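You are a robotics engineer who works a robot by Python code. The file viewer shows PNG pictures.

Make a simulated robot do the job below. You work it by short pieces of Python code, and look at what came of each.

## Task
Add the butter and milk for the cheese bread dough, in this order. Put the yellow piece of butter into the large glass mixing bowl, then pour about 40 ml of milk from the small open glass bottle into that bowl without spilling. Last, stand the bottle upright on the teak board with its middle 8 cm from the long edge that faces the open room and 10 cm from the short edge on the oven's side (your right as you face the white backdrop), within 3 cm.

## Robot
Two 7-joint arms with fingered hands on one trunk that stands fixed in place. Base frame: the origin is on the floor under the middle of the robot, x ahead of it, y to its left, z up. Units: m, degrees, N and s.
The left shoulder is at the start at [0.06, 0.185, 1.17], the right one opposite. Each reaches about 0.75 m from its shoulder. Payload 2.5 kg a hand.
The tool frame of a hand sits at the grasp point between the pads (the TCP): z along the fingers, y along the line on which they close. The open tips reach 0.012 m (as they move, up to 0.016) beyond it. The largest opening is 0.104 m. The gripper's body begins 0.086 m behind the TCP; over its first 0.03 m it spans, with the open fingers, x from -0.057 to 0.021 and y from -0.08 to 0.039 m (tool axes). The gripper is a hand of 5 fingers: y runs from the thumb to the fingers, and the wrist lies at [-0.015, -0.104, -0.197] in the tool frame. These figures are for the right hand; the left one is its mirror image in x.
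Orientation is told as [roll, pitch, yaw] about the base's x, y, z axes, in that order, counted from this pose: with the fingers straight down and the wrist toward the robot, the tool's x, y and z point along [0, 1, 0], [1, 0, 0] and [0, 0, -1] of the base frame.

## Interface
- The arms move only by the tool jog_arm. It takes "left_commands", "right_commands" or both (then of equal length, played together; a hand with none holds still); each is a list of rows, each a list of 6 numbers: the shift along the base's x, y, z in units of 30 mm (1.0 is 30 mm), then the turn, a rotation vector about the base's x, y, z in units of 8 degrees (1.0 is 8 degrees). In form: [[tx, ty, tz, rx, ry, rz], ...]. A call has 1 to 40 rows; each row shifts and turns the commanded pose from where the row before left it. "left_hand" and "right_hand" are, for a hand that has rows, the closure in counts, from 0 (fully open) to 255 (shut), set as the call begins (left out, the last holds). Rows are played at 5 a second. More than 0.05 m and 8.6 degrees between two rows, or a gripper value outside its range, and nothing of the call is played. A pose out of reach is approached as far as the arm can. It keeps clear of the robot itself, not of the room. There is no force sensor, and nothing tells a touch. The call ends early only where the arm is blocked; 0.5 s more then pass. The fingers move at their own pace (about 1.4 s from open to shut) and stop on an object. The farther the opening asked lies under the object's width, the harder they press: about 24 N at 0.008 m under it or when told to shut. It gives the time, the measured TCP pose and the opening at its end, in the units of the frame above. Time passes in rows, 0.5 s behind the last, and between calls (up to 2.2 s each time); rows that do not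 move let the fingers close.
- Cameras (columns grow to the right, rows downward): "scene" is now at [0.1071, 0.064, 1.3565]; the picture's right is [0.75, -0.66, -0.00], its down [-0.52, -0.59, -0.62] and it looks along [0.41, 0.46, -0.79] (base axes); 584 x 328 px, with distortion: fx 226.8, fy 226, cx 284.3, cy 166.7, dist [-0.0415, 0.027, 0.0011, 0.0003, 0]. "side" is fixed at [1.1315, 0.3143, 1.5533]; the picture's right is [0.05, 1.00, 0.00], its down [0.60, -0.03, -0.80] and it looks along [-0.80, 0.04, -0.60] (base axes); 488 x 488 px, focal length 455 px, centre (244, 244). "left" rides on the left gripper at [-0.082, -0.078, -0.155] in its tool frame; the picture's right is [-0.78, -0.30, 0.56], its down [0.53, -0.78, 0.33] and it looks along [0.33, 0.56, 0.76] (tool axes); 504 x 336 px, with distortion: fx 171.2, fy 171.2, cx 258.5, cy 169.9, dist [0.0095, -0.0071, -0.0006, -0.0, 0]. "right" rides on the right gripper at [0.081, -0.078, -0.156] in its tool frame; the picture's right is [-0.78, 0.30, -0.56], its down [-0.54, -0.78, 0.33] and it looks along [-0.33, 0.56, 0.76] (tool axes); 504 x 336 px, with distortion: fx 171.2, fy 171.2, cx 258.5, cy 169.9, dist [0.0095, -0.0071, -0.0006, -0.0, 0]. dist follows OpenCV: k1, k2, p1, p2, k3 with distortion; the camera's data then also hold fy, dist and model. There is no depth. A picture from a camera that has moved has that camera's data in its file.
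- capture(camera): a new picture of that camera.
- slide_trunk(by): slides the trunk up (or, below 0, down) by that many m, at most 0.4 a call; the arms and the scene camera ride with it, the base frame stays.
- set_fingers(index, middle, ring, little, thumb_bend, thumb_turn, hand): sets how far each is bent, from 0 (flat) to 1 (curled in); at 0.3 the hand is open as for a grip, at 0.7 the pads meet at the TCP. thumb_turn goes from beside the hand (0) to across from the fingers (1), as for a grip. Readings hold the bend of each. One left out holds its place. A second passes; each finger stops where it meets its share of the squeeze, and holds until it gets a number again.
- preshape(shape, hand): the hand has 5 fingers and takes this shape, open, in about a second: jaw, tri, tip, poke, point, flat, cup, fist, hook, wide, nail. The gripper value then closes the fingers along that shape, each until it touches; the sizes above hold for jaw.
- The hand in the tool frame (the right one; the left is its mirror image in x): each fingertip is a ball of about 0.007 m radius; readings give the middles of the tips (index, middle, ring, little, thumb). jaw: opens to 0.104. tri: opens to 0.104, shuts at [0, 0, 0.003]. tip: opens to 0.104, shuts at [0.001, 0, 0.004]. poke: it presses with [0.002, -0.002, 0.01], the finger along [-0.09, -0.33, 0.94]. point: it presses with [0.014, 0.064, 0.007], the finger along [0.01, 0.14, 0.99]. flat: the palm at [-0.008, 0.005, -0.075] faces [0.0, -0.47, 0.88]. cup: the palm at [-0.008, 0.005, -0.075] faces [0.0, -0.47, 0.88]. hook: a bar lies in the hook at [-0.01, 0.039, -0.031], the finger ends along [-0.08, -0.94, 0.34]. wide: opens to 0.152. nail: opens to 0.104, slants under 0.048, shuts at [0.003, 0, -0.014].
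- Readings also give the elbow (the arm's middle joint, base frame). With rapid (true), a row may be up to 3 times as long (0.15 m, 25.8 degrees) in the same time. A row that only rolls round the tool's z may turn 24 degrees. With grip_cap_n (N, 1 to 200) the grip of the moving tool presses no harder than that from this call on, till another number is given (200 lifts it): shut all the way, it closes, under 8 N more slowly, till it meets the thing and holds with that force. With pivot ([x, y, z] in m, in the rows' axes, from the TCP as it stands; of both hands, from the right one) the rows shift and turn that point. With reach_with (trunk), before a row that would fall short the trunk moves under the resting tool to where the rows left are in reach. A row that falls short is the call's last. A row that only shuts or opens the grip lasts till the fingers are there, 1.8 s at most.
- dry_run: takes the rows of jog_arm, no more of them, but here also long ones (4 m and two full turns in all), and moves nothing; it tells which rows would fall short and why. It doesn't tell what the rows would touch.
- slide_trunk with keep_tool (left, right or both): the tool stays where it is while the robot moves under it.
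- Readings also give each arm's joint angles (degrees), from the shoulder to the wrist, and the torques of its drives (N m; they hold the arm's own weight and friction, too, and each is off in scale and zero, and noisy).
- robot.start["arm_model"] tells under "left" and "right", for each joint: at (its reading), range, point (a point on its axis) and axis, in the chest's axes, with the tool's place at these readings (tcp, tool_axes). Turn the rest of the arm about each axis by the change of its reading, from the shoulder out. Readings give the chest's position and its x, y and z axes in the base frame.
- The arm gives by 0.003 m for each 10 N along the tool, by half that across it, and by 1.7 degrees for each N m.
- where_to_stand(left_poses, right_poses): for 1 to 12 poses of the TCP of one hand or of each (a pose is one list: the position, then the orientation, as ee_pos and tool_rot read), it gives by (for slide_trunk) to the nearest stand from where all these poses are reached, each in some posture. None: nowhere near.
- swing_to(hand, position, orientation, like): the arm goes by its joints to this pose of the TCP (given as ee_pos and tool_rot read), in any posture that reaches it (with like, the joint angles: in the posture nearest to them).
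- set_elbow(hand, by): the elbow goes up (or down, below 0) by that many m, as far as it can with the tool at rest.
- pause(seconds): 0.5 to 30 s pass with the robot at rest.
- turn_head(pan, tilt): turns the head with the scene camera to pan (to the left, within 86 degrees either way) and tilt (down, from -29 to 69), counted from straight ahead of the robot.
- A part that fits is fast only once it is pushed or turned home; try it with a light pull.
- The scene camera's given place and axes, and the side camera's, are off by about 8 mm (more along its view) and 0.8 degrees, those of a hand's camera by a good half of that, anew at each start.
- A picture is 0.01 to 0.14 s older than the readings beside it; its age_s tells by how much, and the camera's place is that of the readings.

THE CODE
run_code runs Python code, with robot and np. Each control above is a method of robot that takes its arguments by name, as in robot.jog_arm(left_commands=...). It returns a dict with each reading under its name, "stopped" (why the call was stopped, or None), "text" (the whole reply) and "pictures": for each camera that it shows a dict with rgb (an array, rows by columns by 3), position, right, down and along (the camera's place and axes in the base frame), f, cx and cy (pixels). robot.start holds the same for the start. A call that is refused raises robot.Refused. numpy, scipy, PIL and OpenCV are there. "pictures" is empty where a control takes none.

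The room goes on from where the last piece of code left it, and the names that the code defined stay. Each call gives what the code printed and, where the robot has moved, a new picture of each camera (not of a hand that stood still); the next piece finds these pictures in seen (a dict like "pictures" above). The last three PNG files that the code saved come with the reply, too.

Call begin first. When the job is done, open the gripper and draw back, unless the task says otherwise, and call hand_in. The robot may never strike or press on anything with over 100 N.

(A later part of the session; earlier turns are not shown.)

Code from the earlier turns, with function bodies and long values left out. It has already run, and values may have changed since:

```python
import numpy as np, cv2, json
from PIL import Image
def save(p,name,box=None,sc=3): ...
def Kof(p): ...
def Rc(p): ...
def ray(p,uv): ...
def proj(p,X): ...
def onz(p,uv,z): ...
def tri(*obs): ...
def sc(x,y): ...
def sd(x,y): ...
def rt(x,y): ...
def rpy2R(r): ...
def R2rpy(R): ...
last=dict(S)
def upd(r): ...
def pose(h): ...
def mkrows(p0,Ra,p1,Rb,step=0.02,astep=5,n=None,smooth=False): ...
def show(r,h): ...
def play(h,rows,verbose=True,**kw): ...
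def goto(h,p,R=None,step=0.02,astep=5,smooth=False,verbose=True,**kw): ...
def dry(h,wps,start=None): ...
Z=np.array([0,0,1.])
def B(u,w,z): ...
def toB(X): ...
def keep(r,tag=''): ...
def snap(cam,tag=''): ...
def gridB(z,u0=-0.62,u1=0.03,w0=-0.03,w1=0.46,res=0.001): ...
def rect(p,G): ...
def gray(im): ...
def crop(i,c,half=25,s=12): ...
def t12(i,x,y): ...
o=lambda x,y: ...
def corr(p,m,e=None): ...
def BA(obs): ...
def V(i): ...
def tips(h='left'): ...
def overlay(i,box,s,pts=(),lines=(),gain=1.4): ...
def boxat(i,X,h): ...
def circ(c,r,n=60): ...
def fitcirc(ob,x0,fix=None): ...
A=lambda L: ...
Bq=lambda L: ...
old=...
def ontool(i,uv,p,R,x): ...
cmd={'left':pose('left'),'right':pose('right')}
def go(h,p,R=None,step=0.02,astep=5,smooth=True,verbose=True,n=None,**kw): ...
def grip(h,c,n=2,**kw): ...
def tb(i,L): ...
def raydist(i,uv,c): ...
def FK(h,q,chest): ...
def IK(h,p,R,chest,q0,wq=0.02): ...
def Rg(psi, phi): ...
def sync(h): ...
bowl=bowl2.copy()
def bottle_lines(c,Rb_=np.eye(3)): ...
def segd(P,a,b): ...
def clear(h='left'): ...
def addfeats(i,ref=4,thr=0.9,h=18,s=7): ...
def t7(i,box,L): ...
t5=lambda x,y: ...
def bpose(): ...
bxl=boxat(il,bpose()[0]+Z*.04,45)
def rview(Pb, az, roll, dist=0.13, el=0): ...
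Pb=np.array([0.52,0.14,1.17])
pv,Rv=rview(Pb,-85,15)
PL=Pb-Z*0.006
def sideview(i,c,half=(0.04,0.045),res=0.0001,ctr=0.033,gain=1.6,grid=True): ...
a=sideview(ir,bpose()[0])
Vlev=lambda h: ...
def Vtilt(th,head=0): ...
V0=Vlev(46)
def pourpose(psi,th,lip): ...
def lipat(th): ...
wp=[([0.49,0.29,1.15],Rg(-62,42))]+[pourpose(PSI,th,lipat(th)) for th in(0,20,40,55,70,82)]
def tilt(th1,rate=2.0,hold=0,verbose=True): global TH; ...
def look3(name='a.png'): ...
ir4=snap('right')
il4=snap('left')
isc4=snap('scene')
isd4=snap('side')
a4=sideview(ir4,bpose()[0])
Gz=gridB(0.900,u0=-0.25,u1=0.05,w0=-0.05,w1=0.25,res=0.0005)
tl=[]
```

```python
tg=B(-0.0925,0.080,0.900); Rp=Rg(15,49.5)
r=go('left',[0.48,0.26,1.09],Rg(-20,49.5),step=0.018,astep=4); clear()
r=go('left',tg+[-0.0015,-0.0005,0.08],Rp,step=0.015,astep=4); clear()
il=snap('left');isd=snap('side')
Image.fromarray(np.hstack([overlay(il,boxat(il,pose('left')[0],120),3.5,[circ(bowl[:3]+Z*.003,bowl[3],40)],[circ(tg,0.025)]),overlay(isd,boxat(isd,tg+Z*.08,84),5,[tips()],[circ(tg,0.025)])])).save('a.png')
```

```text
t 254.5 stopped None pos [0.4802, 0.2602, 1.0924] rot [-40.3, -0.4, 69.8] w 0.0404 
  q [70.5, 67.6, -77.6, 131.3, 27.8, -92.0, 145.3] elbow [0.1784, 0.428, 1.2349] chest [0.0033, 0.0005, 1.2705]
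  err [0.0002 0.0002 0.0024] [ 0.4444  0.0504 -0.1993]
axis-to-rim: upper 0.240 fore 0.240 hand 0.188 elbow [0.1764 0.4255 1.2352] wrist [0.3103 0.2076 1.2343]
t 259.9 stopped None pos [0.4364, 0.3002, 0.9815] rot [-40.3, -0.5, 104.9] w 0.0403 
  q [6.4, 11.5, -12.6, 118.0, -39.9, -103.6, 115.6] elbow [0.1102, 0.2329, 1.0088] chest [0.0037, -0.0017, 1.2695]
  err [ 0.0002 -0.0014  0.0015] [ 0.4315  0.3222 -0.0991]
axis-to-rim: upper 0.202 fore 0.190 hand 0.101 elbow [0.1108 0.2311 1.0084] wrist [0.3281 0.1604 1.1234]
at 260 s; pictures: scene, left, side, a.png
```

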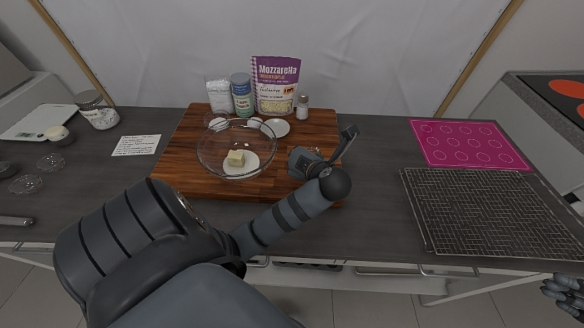

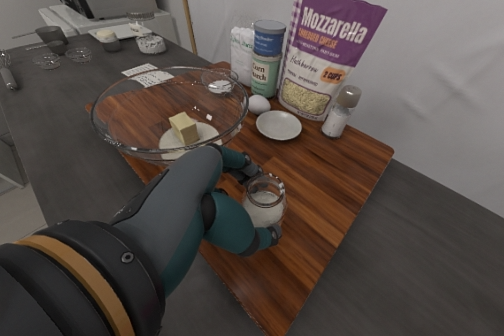

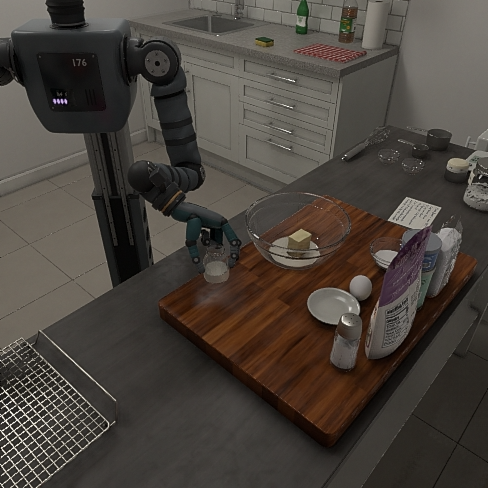

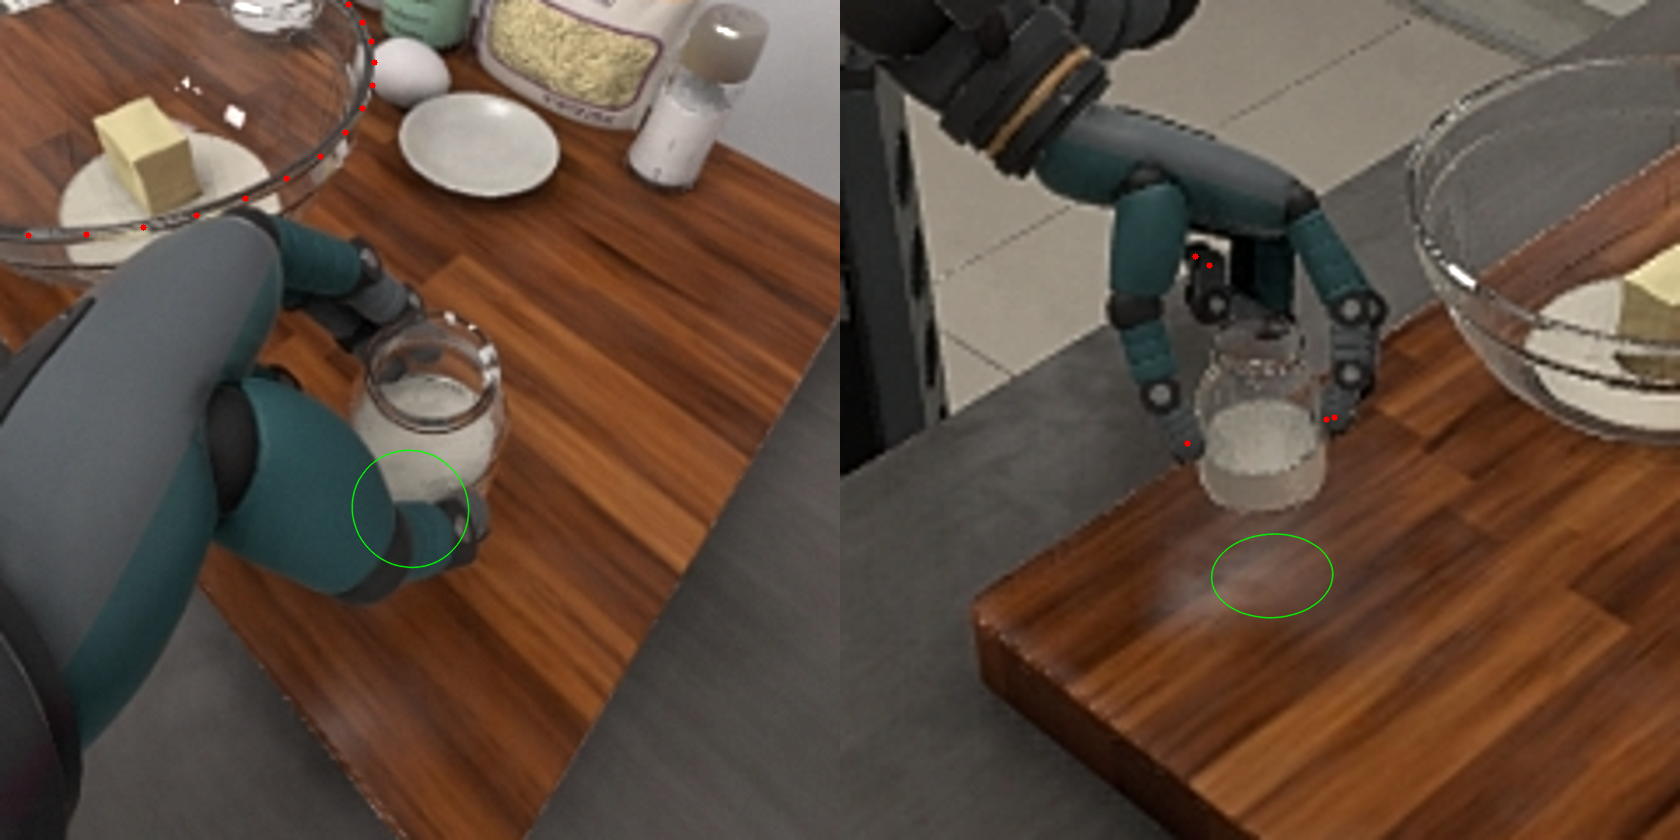

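```python
r=go('left',tg+[-0.0015,-0.0005,0.036],Rp,step=0.008)
ia=snap('left')
r=go('left',tg+[-0.0015,-0.0005,0.0248],Rp,step=0.002); clear()
print(last['left_fingertips'],last['left_joint torques'])
il=snap('left');isd=snap('side')
Image.fromarray(np.hstack([overlay(ia,bxl,7),overlay(il,bxl,7,[],bottle_lines(tg)),overlay(isd,boxat(isd,tg+Z*.04,45),7,[tips()],bottle_lines(tg))])).save('a.png')
```

```text
t 262.2 stopped None pos [0.4367, 0.3007, 0.9391] rot [-40.2, -0.5, 104.9] w 0.0391 
  q [2.6, 10.7, -12.7, 111.6, -40.6, -96.1, 122.1] elbow [0.0913, 0.2298, 1.0035] chest [0.0037, -0.0017, 1.2695]
  err [ 0.0005 -0.0009  0.0031] [ 0.4057  0.4188 -0.0987]
t 264.1 stopped None pos [0.4371, 0.3004, 0.9302] rot [-40.3, -0.6, 104.9] w 0.0399 
  q [2.2, 11.4, -13.6, 109.8, -40.3, -95.0, 124.4] elbow [0.0896, 0.2347, 1.0068] chest [0.0034, -0.0018, 1.2697]
  err [ 0.0009 -0.0012  0.0054] [ 0.5281  0.348  -0.099 ]
axis-to-rim: upper 0.215 fore 0.189 hand 0.093 elbow [0.0911 0.2302 1.0055] wrist [0.3285 0.1598 1.0697]
[[-0.0087, 0.0266, 0.0039], [0.0086, 0.0281, 0.0036], [0.0253, -0.0038, -0.0655], [0.0375, -0.0063, -0.0709], [-0.0008, -0.0297, 0.0031]] [4.97, 0.89, 0.76, 3.58, -0.57, 0.28, -0.11]
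at 264 s; pictures: scene, left, side, a.png
```

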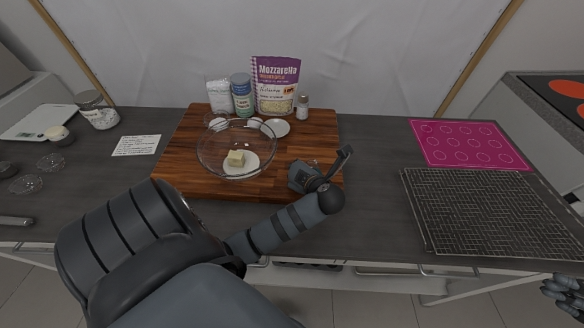

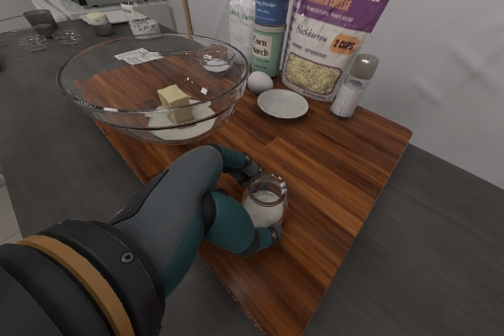

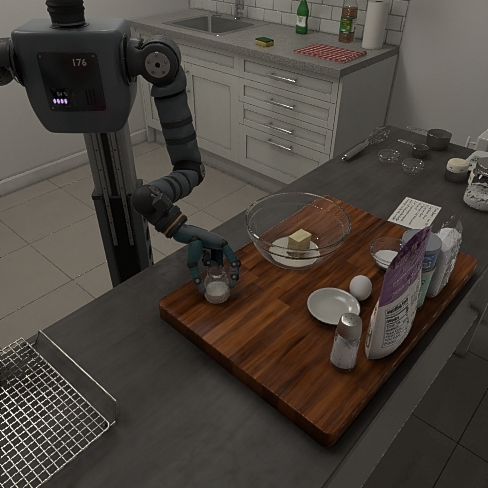

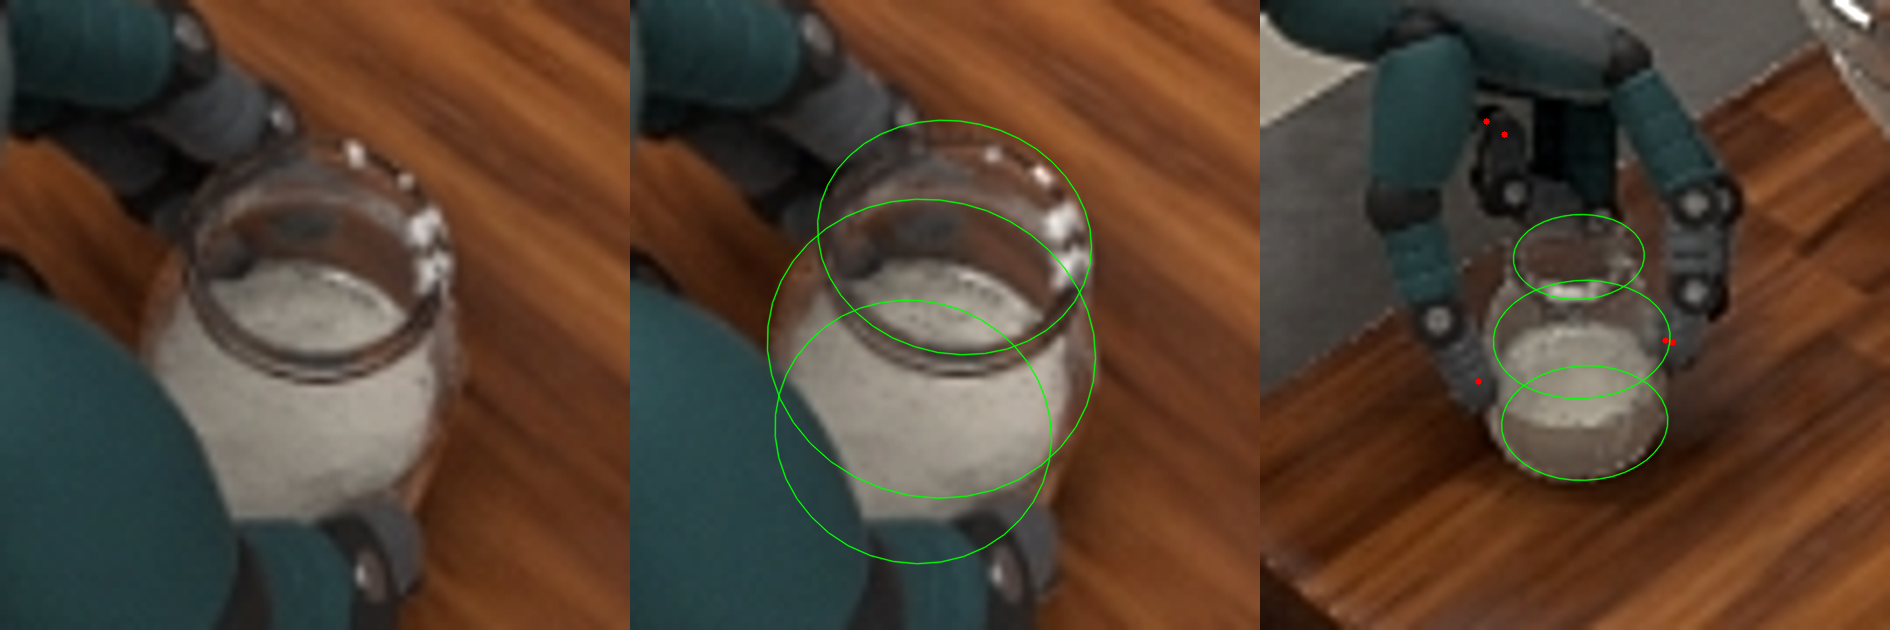

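```python
r=go('left',cmd['left'][0]+Z*0.0012,n=2)
r=grip('left',110,3,grip_cap_n=6)
r=grip('left',45,3)
d=dry('left',[(cmd['left'][0]+[-0.015,-0.004,0.065],Rp),([0.45,0.29,1.07],Rg(-10,55))])
if 'every row is in reach' in d['text']:
    r=go('left',cmd['left'][0]+[-0.015,-0.004,0.065],Rp,step=0.01); clear()
    il=snap('left');isd=snap('side')
    Image.fromarray(np.hstack([overlay(il,boxat(il,tg+Z*.04,45),8,[],bottle_lines(tg)),overlay(isd,boxat(isd,tg+Z*.04,45),8,[tips()],bottle_lines(tg))])).save('a.png')
```

```text
t 265.0 stopped None pos [0.4366, 0.3001, 0.9302] rot [-40.2, -0.7, 104.9] w 0.0402 
  q [2.1, 11.4, -13.6, 110.0, -40.3, -95.2, 124.3] elbow [0.0896, 0.2347, 1.0068] chest [0.0035, -0.0018, 1.2696]
  err [ 0.0004 -0.0015  0.0042] [ 0.5989  0.4704 -0.0982]
None 0.0607 [0.47, 0.47, 0.95, 0.96, 0.46, 1.0] [[-0.0092, 0.0367, 0.0038], [0.0088, 0.0366, 0.0045], [0.025, -0.0061, -0.0552], [0.0355, -0.0079, -0.0614], [-0.0001, -0.0377, 0.0032]]
None 0.0859 [0.37, 0.37, 0.95, 0.96, 0.37, 0.98] [[-0.0087, 0.0501, 0.0038], [0.0091, 0.0485, 0.0047], [0.025, -0.0061, -0.0552], [0.0355, -0.0079, -0.0614], [0.0004, -0.0509, 0.0031]]
every row is in reach
left fingertips at the last pose, as now bent (base frame): [[0.468, 0.336, 1.072], [0.453, 0.338, 1.062], [0.398, 0.291, 1.101], [0.385, 0.292, 1.1], [0.443, 0.238, 1.068]]
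t 271.2 stopped None pos [0.4227, 0.2973, 0.9932] rot [-40.2, -0.5, 104.9] w 0.0859 
  q [5.1, 11.7, -13.2, 122.7, -40.8, -106.7, 113.8] elbow [0.1064, 0.2351, 1.0068] chest [0.0036, -0.0018, 1.2692]
  err [ 0.0015 -0.0003  0.0022] [ 0.4057  0.4188 -0.0987]
axis-to-rim: upper 0.205 fore 0.195 hand 0.106 elbow [0.1047 0.2317 1.0072] wrist [0.3134 0.1565 1.1345]
at 271 s; pictures: scene, left, side, a.png
```

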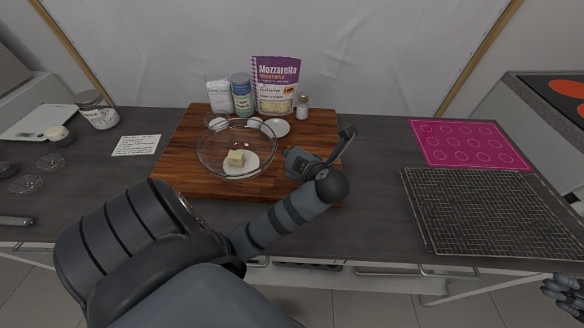

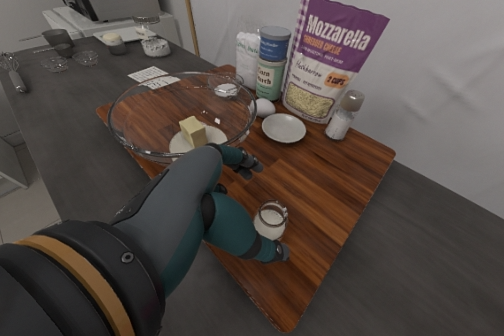

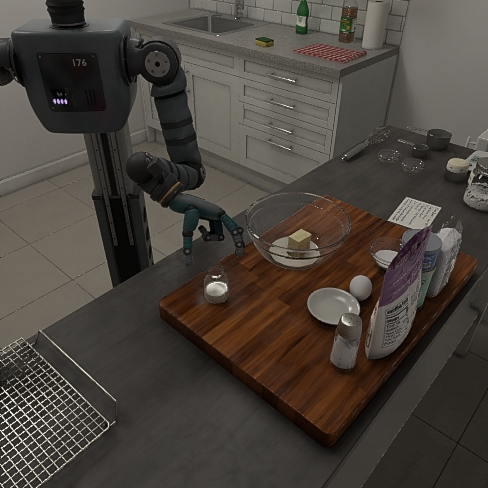

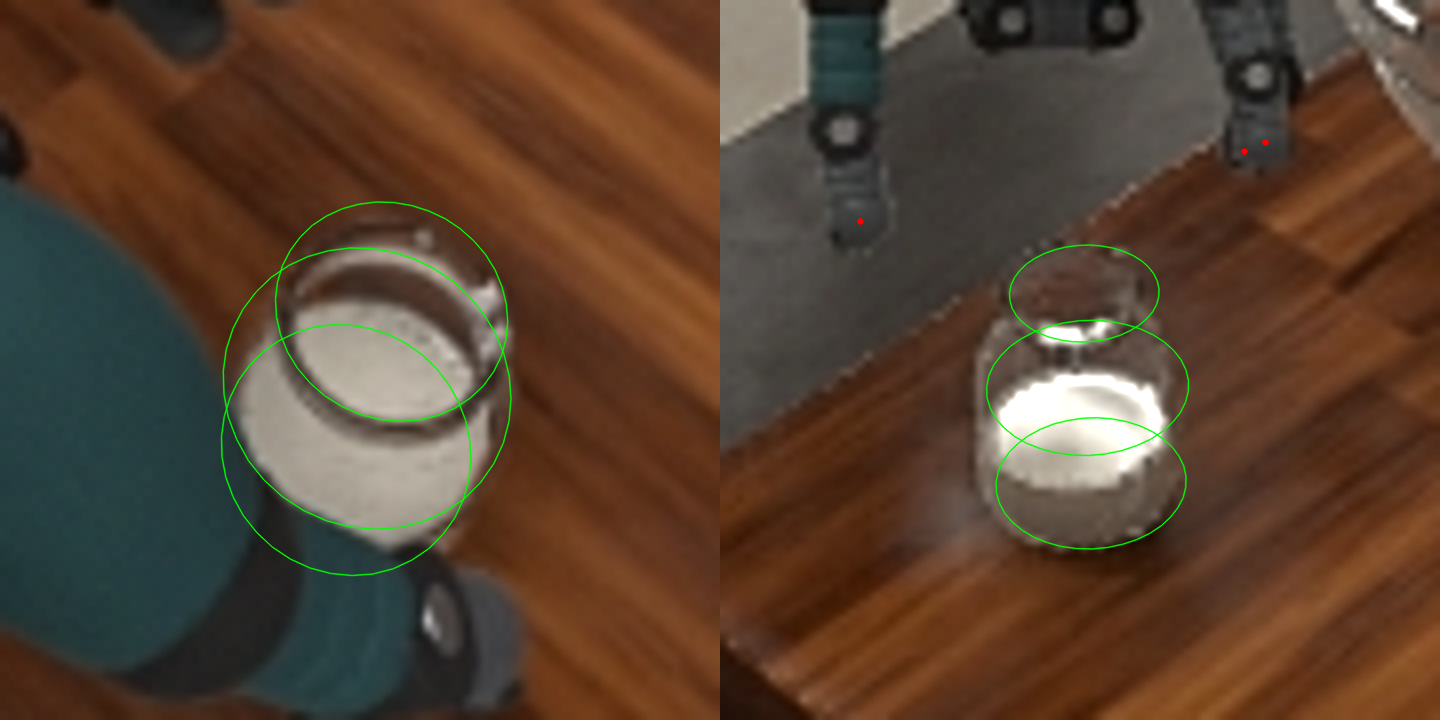

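```python
w1=([0.45,0.29,1.07],Rg(-10,55)); w2=([0.40,0.36,1.22],Rg(-55,75))
d=dry('left',[w1,w2])
if 'every row is in reach' in d['text']:
    r=go('left',*w1,step=0.02); clear()
    r=go('left',*w2,step=0.02); clear()
r=upd(robot.preshape(shape='jaw',hand='left'))
r=grip('left',0,2,grip_cap_n=200)
upd(robot.pause(seconds=2))
il=snap('left');isd=snap('side');isc=snap('scene')
Image.fromarray(np.hstack([overlay(3,(150,170,488,460),3),overlay(isd,(150,170,488,460),3)])).save('a.png')
G=gridB(0.900,res=0.0008)
ims=[np.ascontiguousarray(np.clip(rect(V(i),G)*1.6,0,255).astype(np.uint8)) for i in(il,isc)]
for im in ims:
    c=(int((-0.0925+0.62)/0.0008),int((0.46-0.08)/0.0008)); cv2.circle(im,c,int(0.025/0.0008),(0,255,0),1)
Image.fromarray(np.hstack(ims)).save('b.png')
Image.fromarray(overlay(isd,(0,0,488,488),2,[circ(old[0][:3]+Z*.003,0.114,30)],[circ(bowl[:3]+Z*.003,0.114)])).save('c.png')
```

```text
every row is in reach
left fingertips at the last pose, as now bent (base frame): [[0.446, 0.381, 1.218], [0.435, 0.395, 1.214], [0.371, 0.388, 1.267], [0.363, 0.397, 1.271], [0.358, 0.33, 1.217]]
t 273.2 stopped None pos [0.4514, 0.2896, 1.0721] rot [-34.9, -0.2, 80.0] w 0.0859 
  q [16.6, 13.5, -0.7, 131.7, -20.0, -109.4, 79.8] elbow [0.1545, 0.2488, 1.0236] chest [0.0038, -0.0016, 1.2694]
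  err [ 0.0014 -0.0004  0.0021] [0.2143 0.0638 0.0002]
axis-to-rim: upper 0.166 fore 0.166 hand 0.161 elbow [0.1561 0.2444 1.0241] wrist [0.3081 0.2054 1.2261]
t 276.6 stopped None pos [0.4009, 0.361, 1.2221] rot [-14.8, -0.1, 34.7] w 0.0859 
  q [87.9, -11.8, 54.9, 118.0, -60.7, -116.0, -47.7] elbow [0.3269, 0.1439, 1.2723] chest [0.0043, -0.0015, 1.271]
  err [0.0009 0.001  0.0021] [ 0.2213  0.0322 -0.2998]
axis-to-rim: upper 0.350 fore 0.353 hand 0.307 elbow [0.3299 0.142  1.2736] wrist [0.274  0.3505 1.4109]
None 0.098 [0.31, 0.3, 0.3, 0.32, 0.33, 0.97] [[-0.0056, 0.0573, 0.0029], [0.0109, 0.0592, 0.004], [0.0276, 0.0593, 0.0011], [0.0416, 0.0552, -0.0178], [0.0, -0.0588, 0.0018]]
at 280 s; pictures: scene, left, side, b.png, c.png
```

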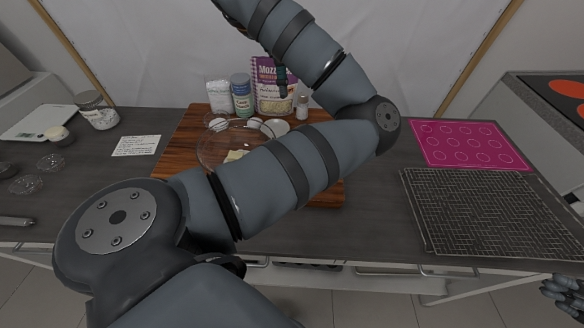

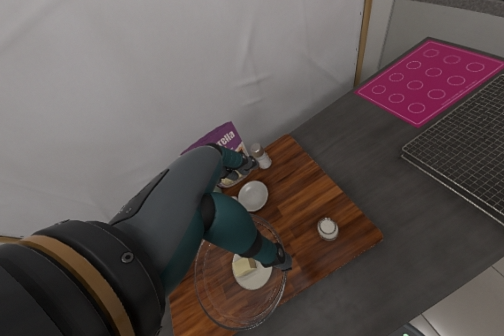

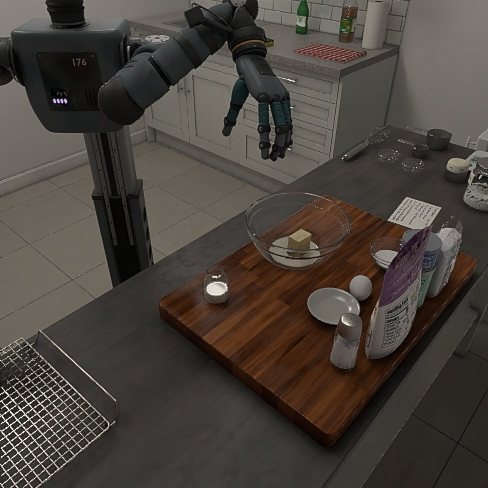

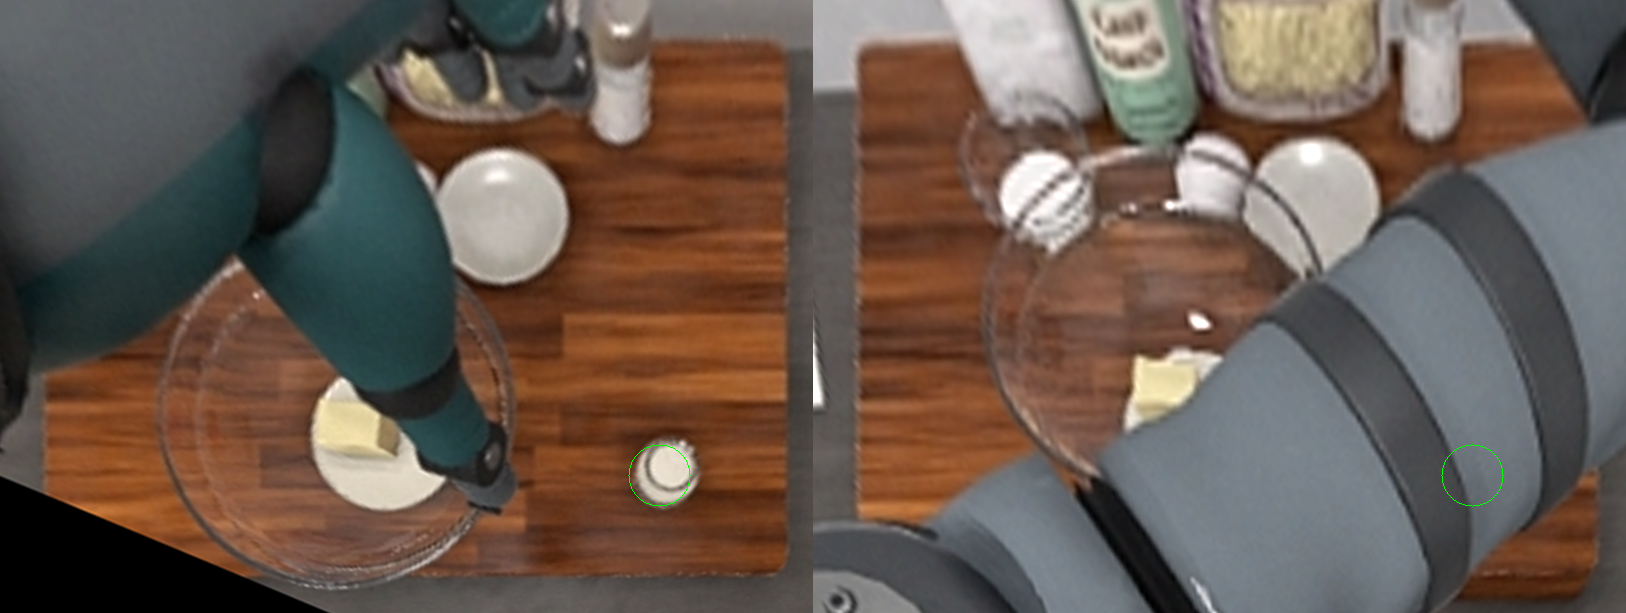

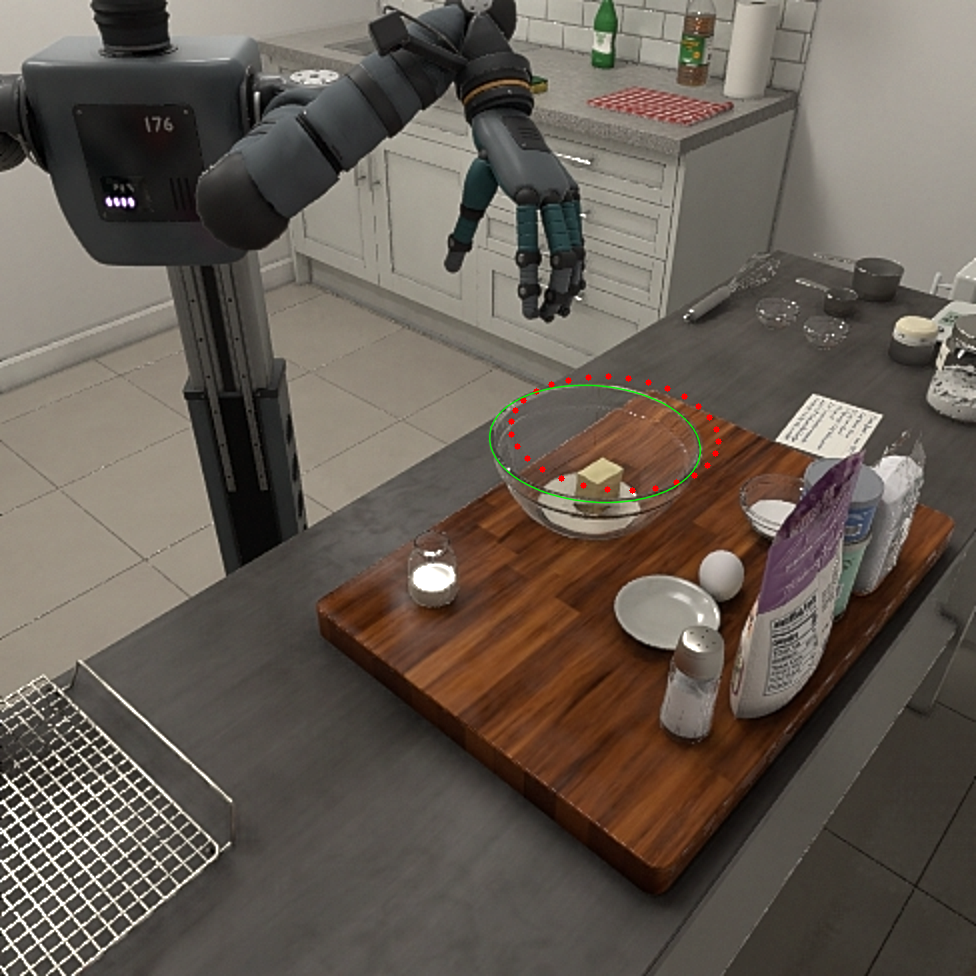

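Request:
hand_in()

```text
Handed in.
```

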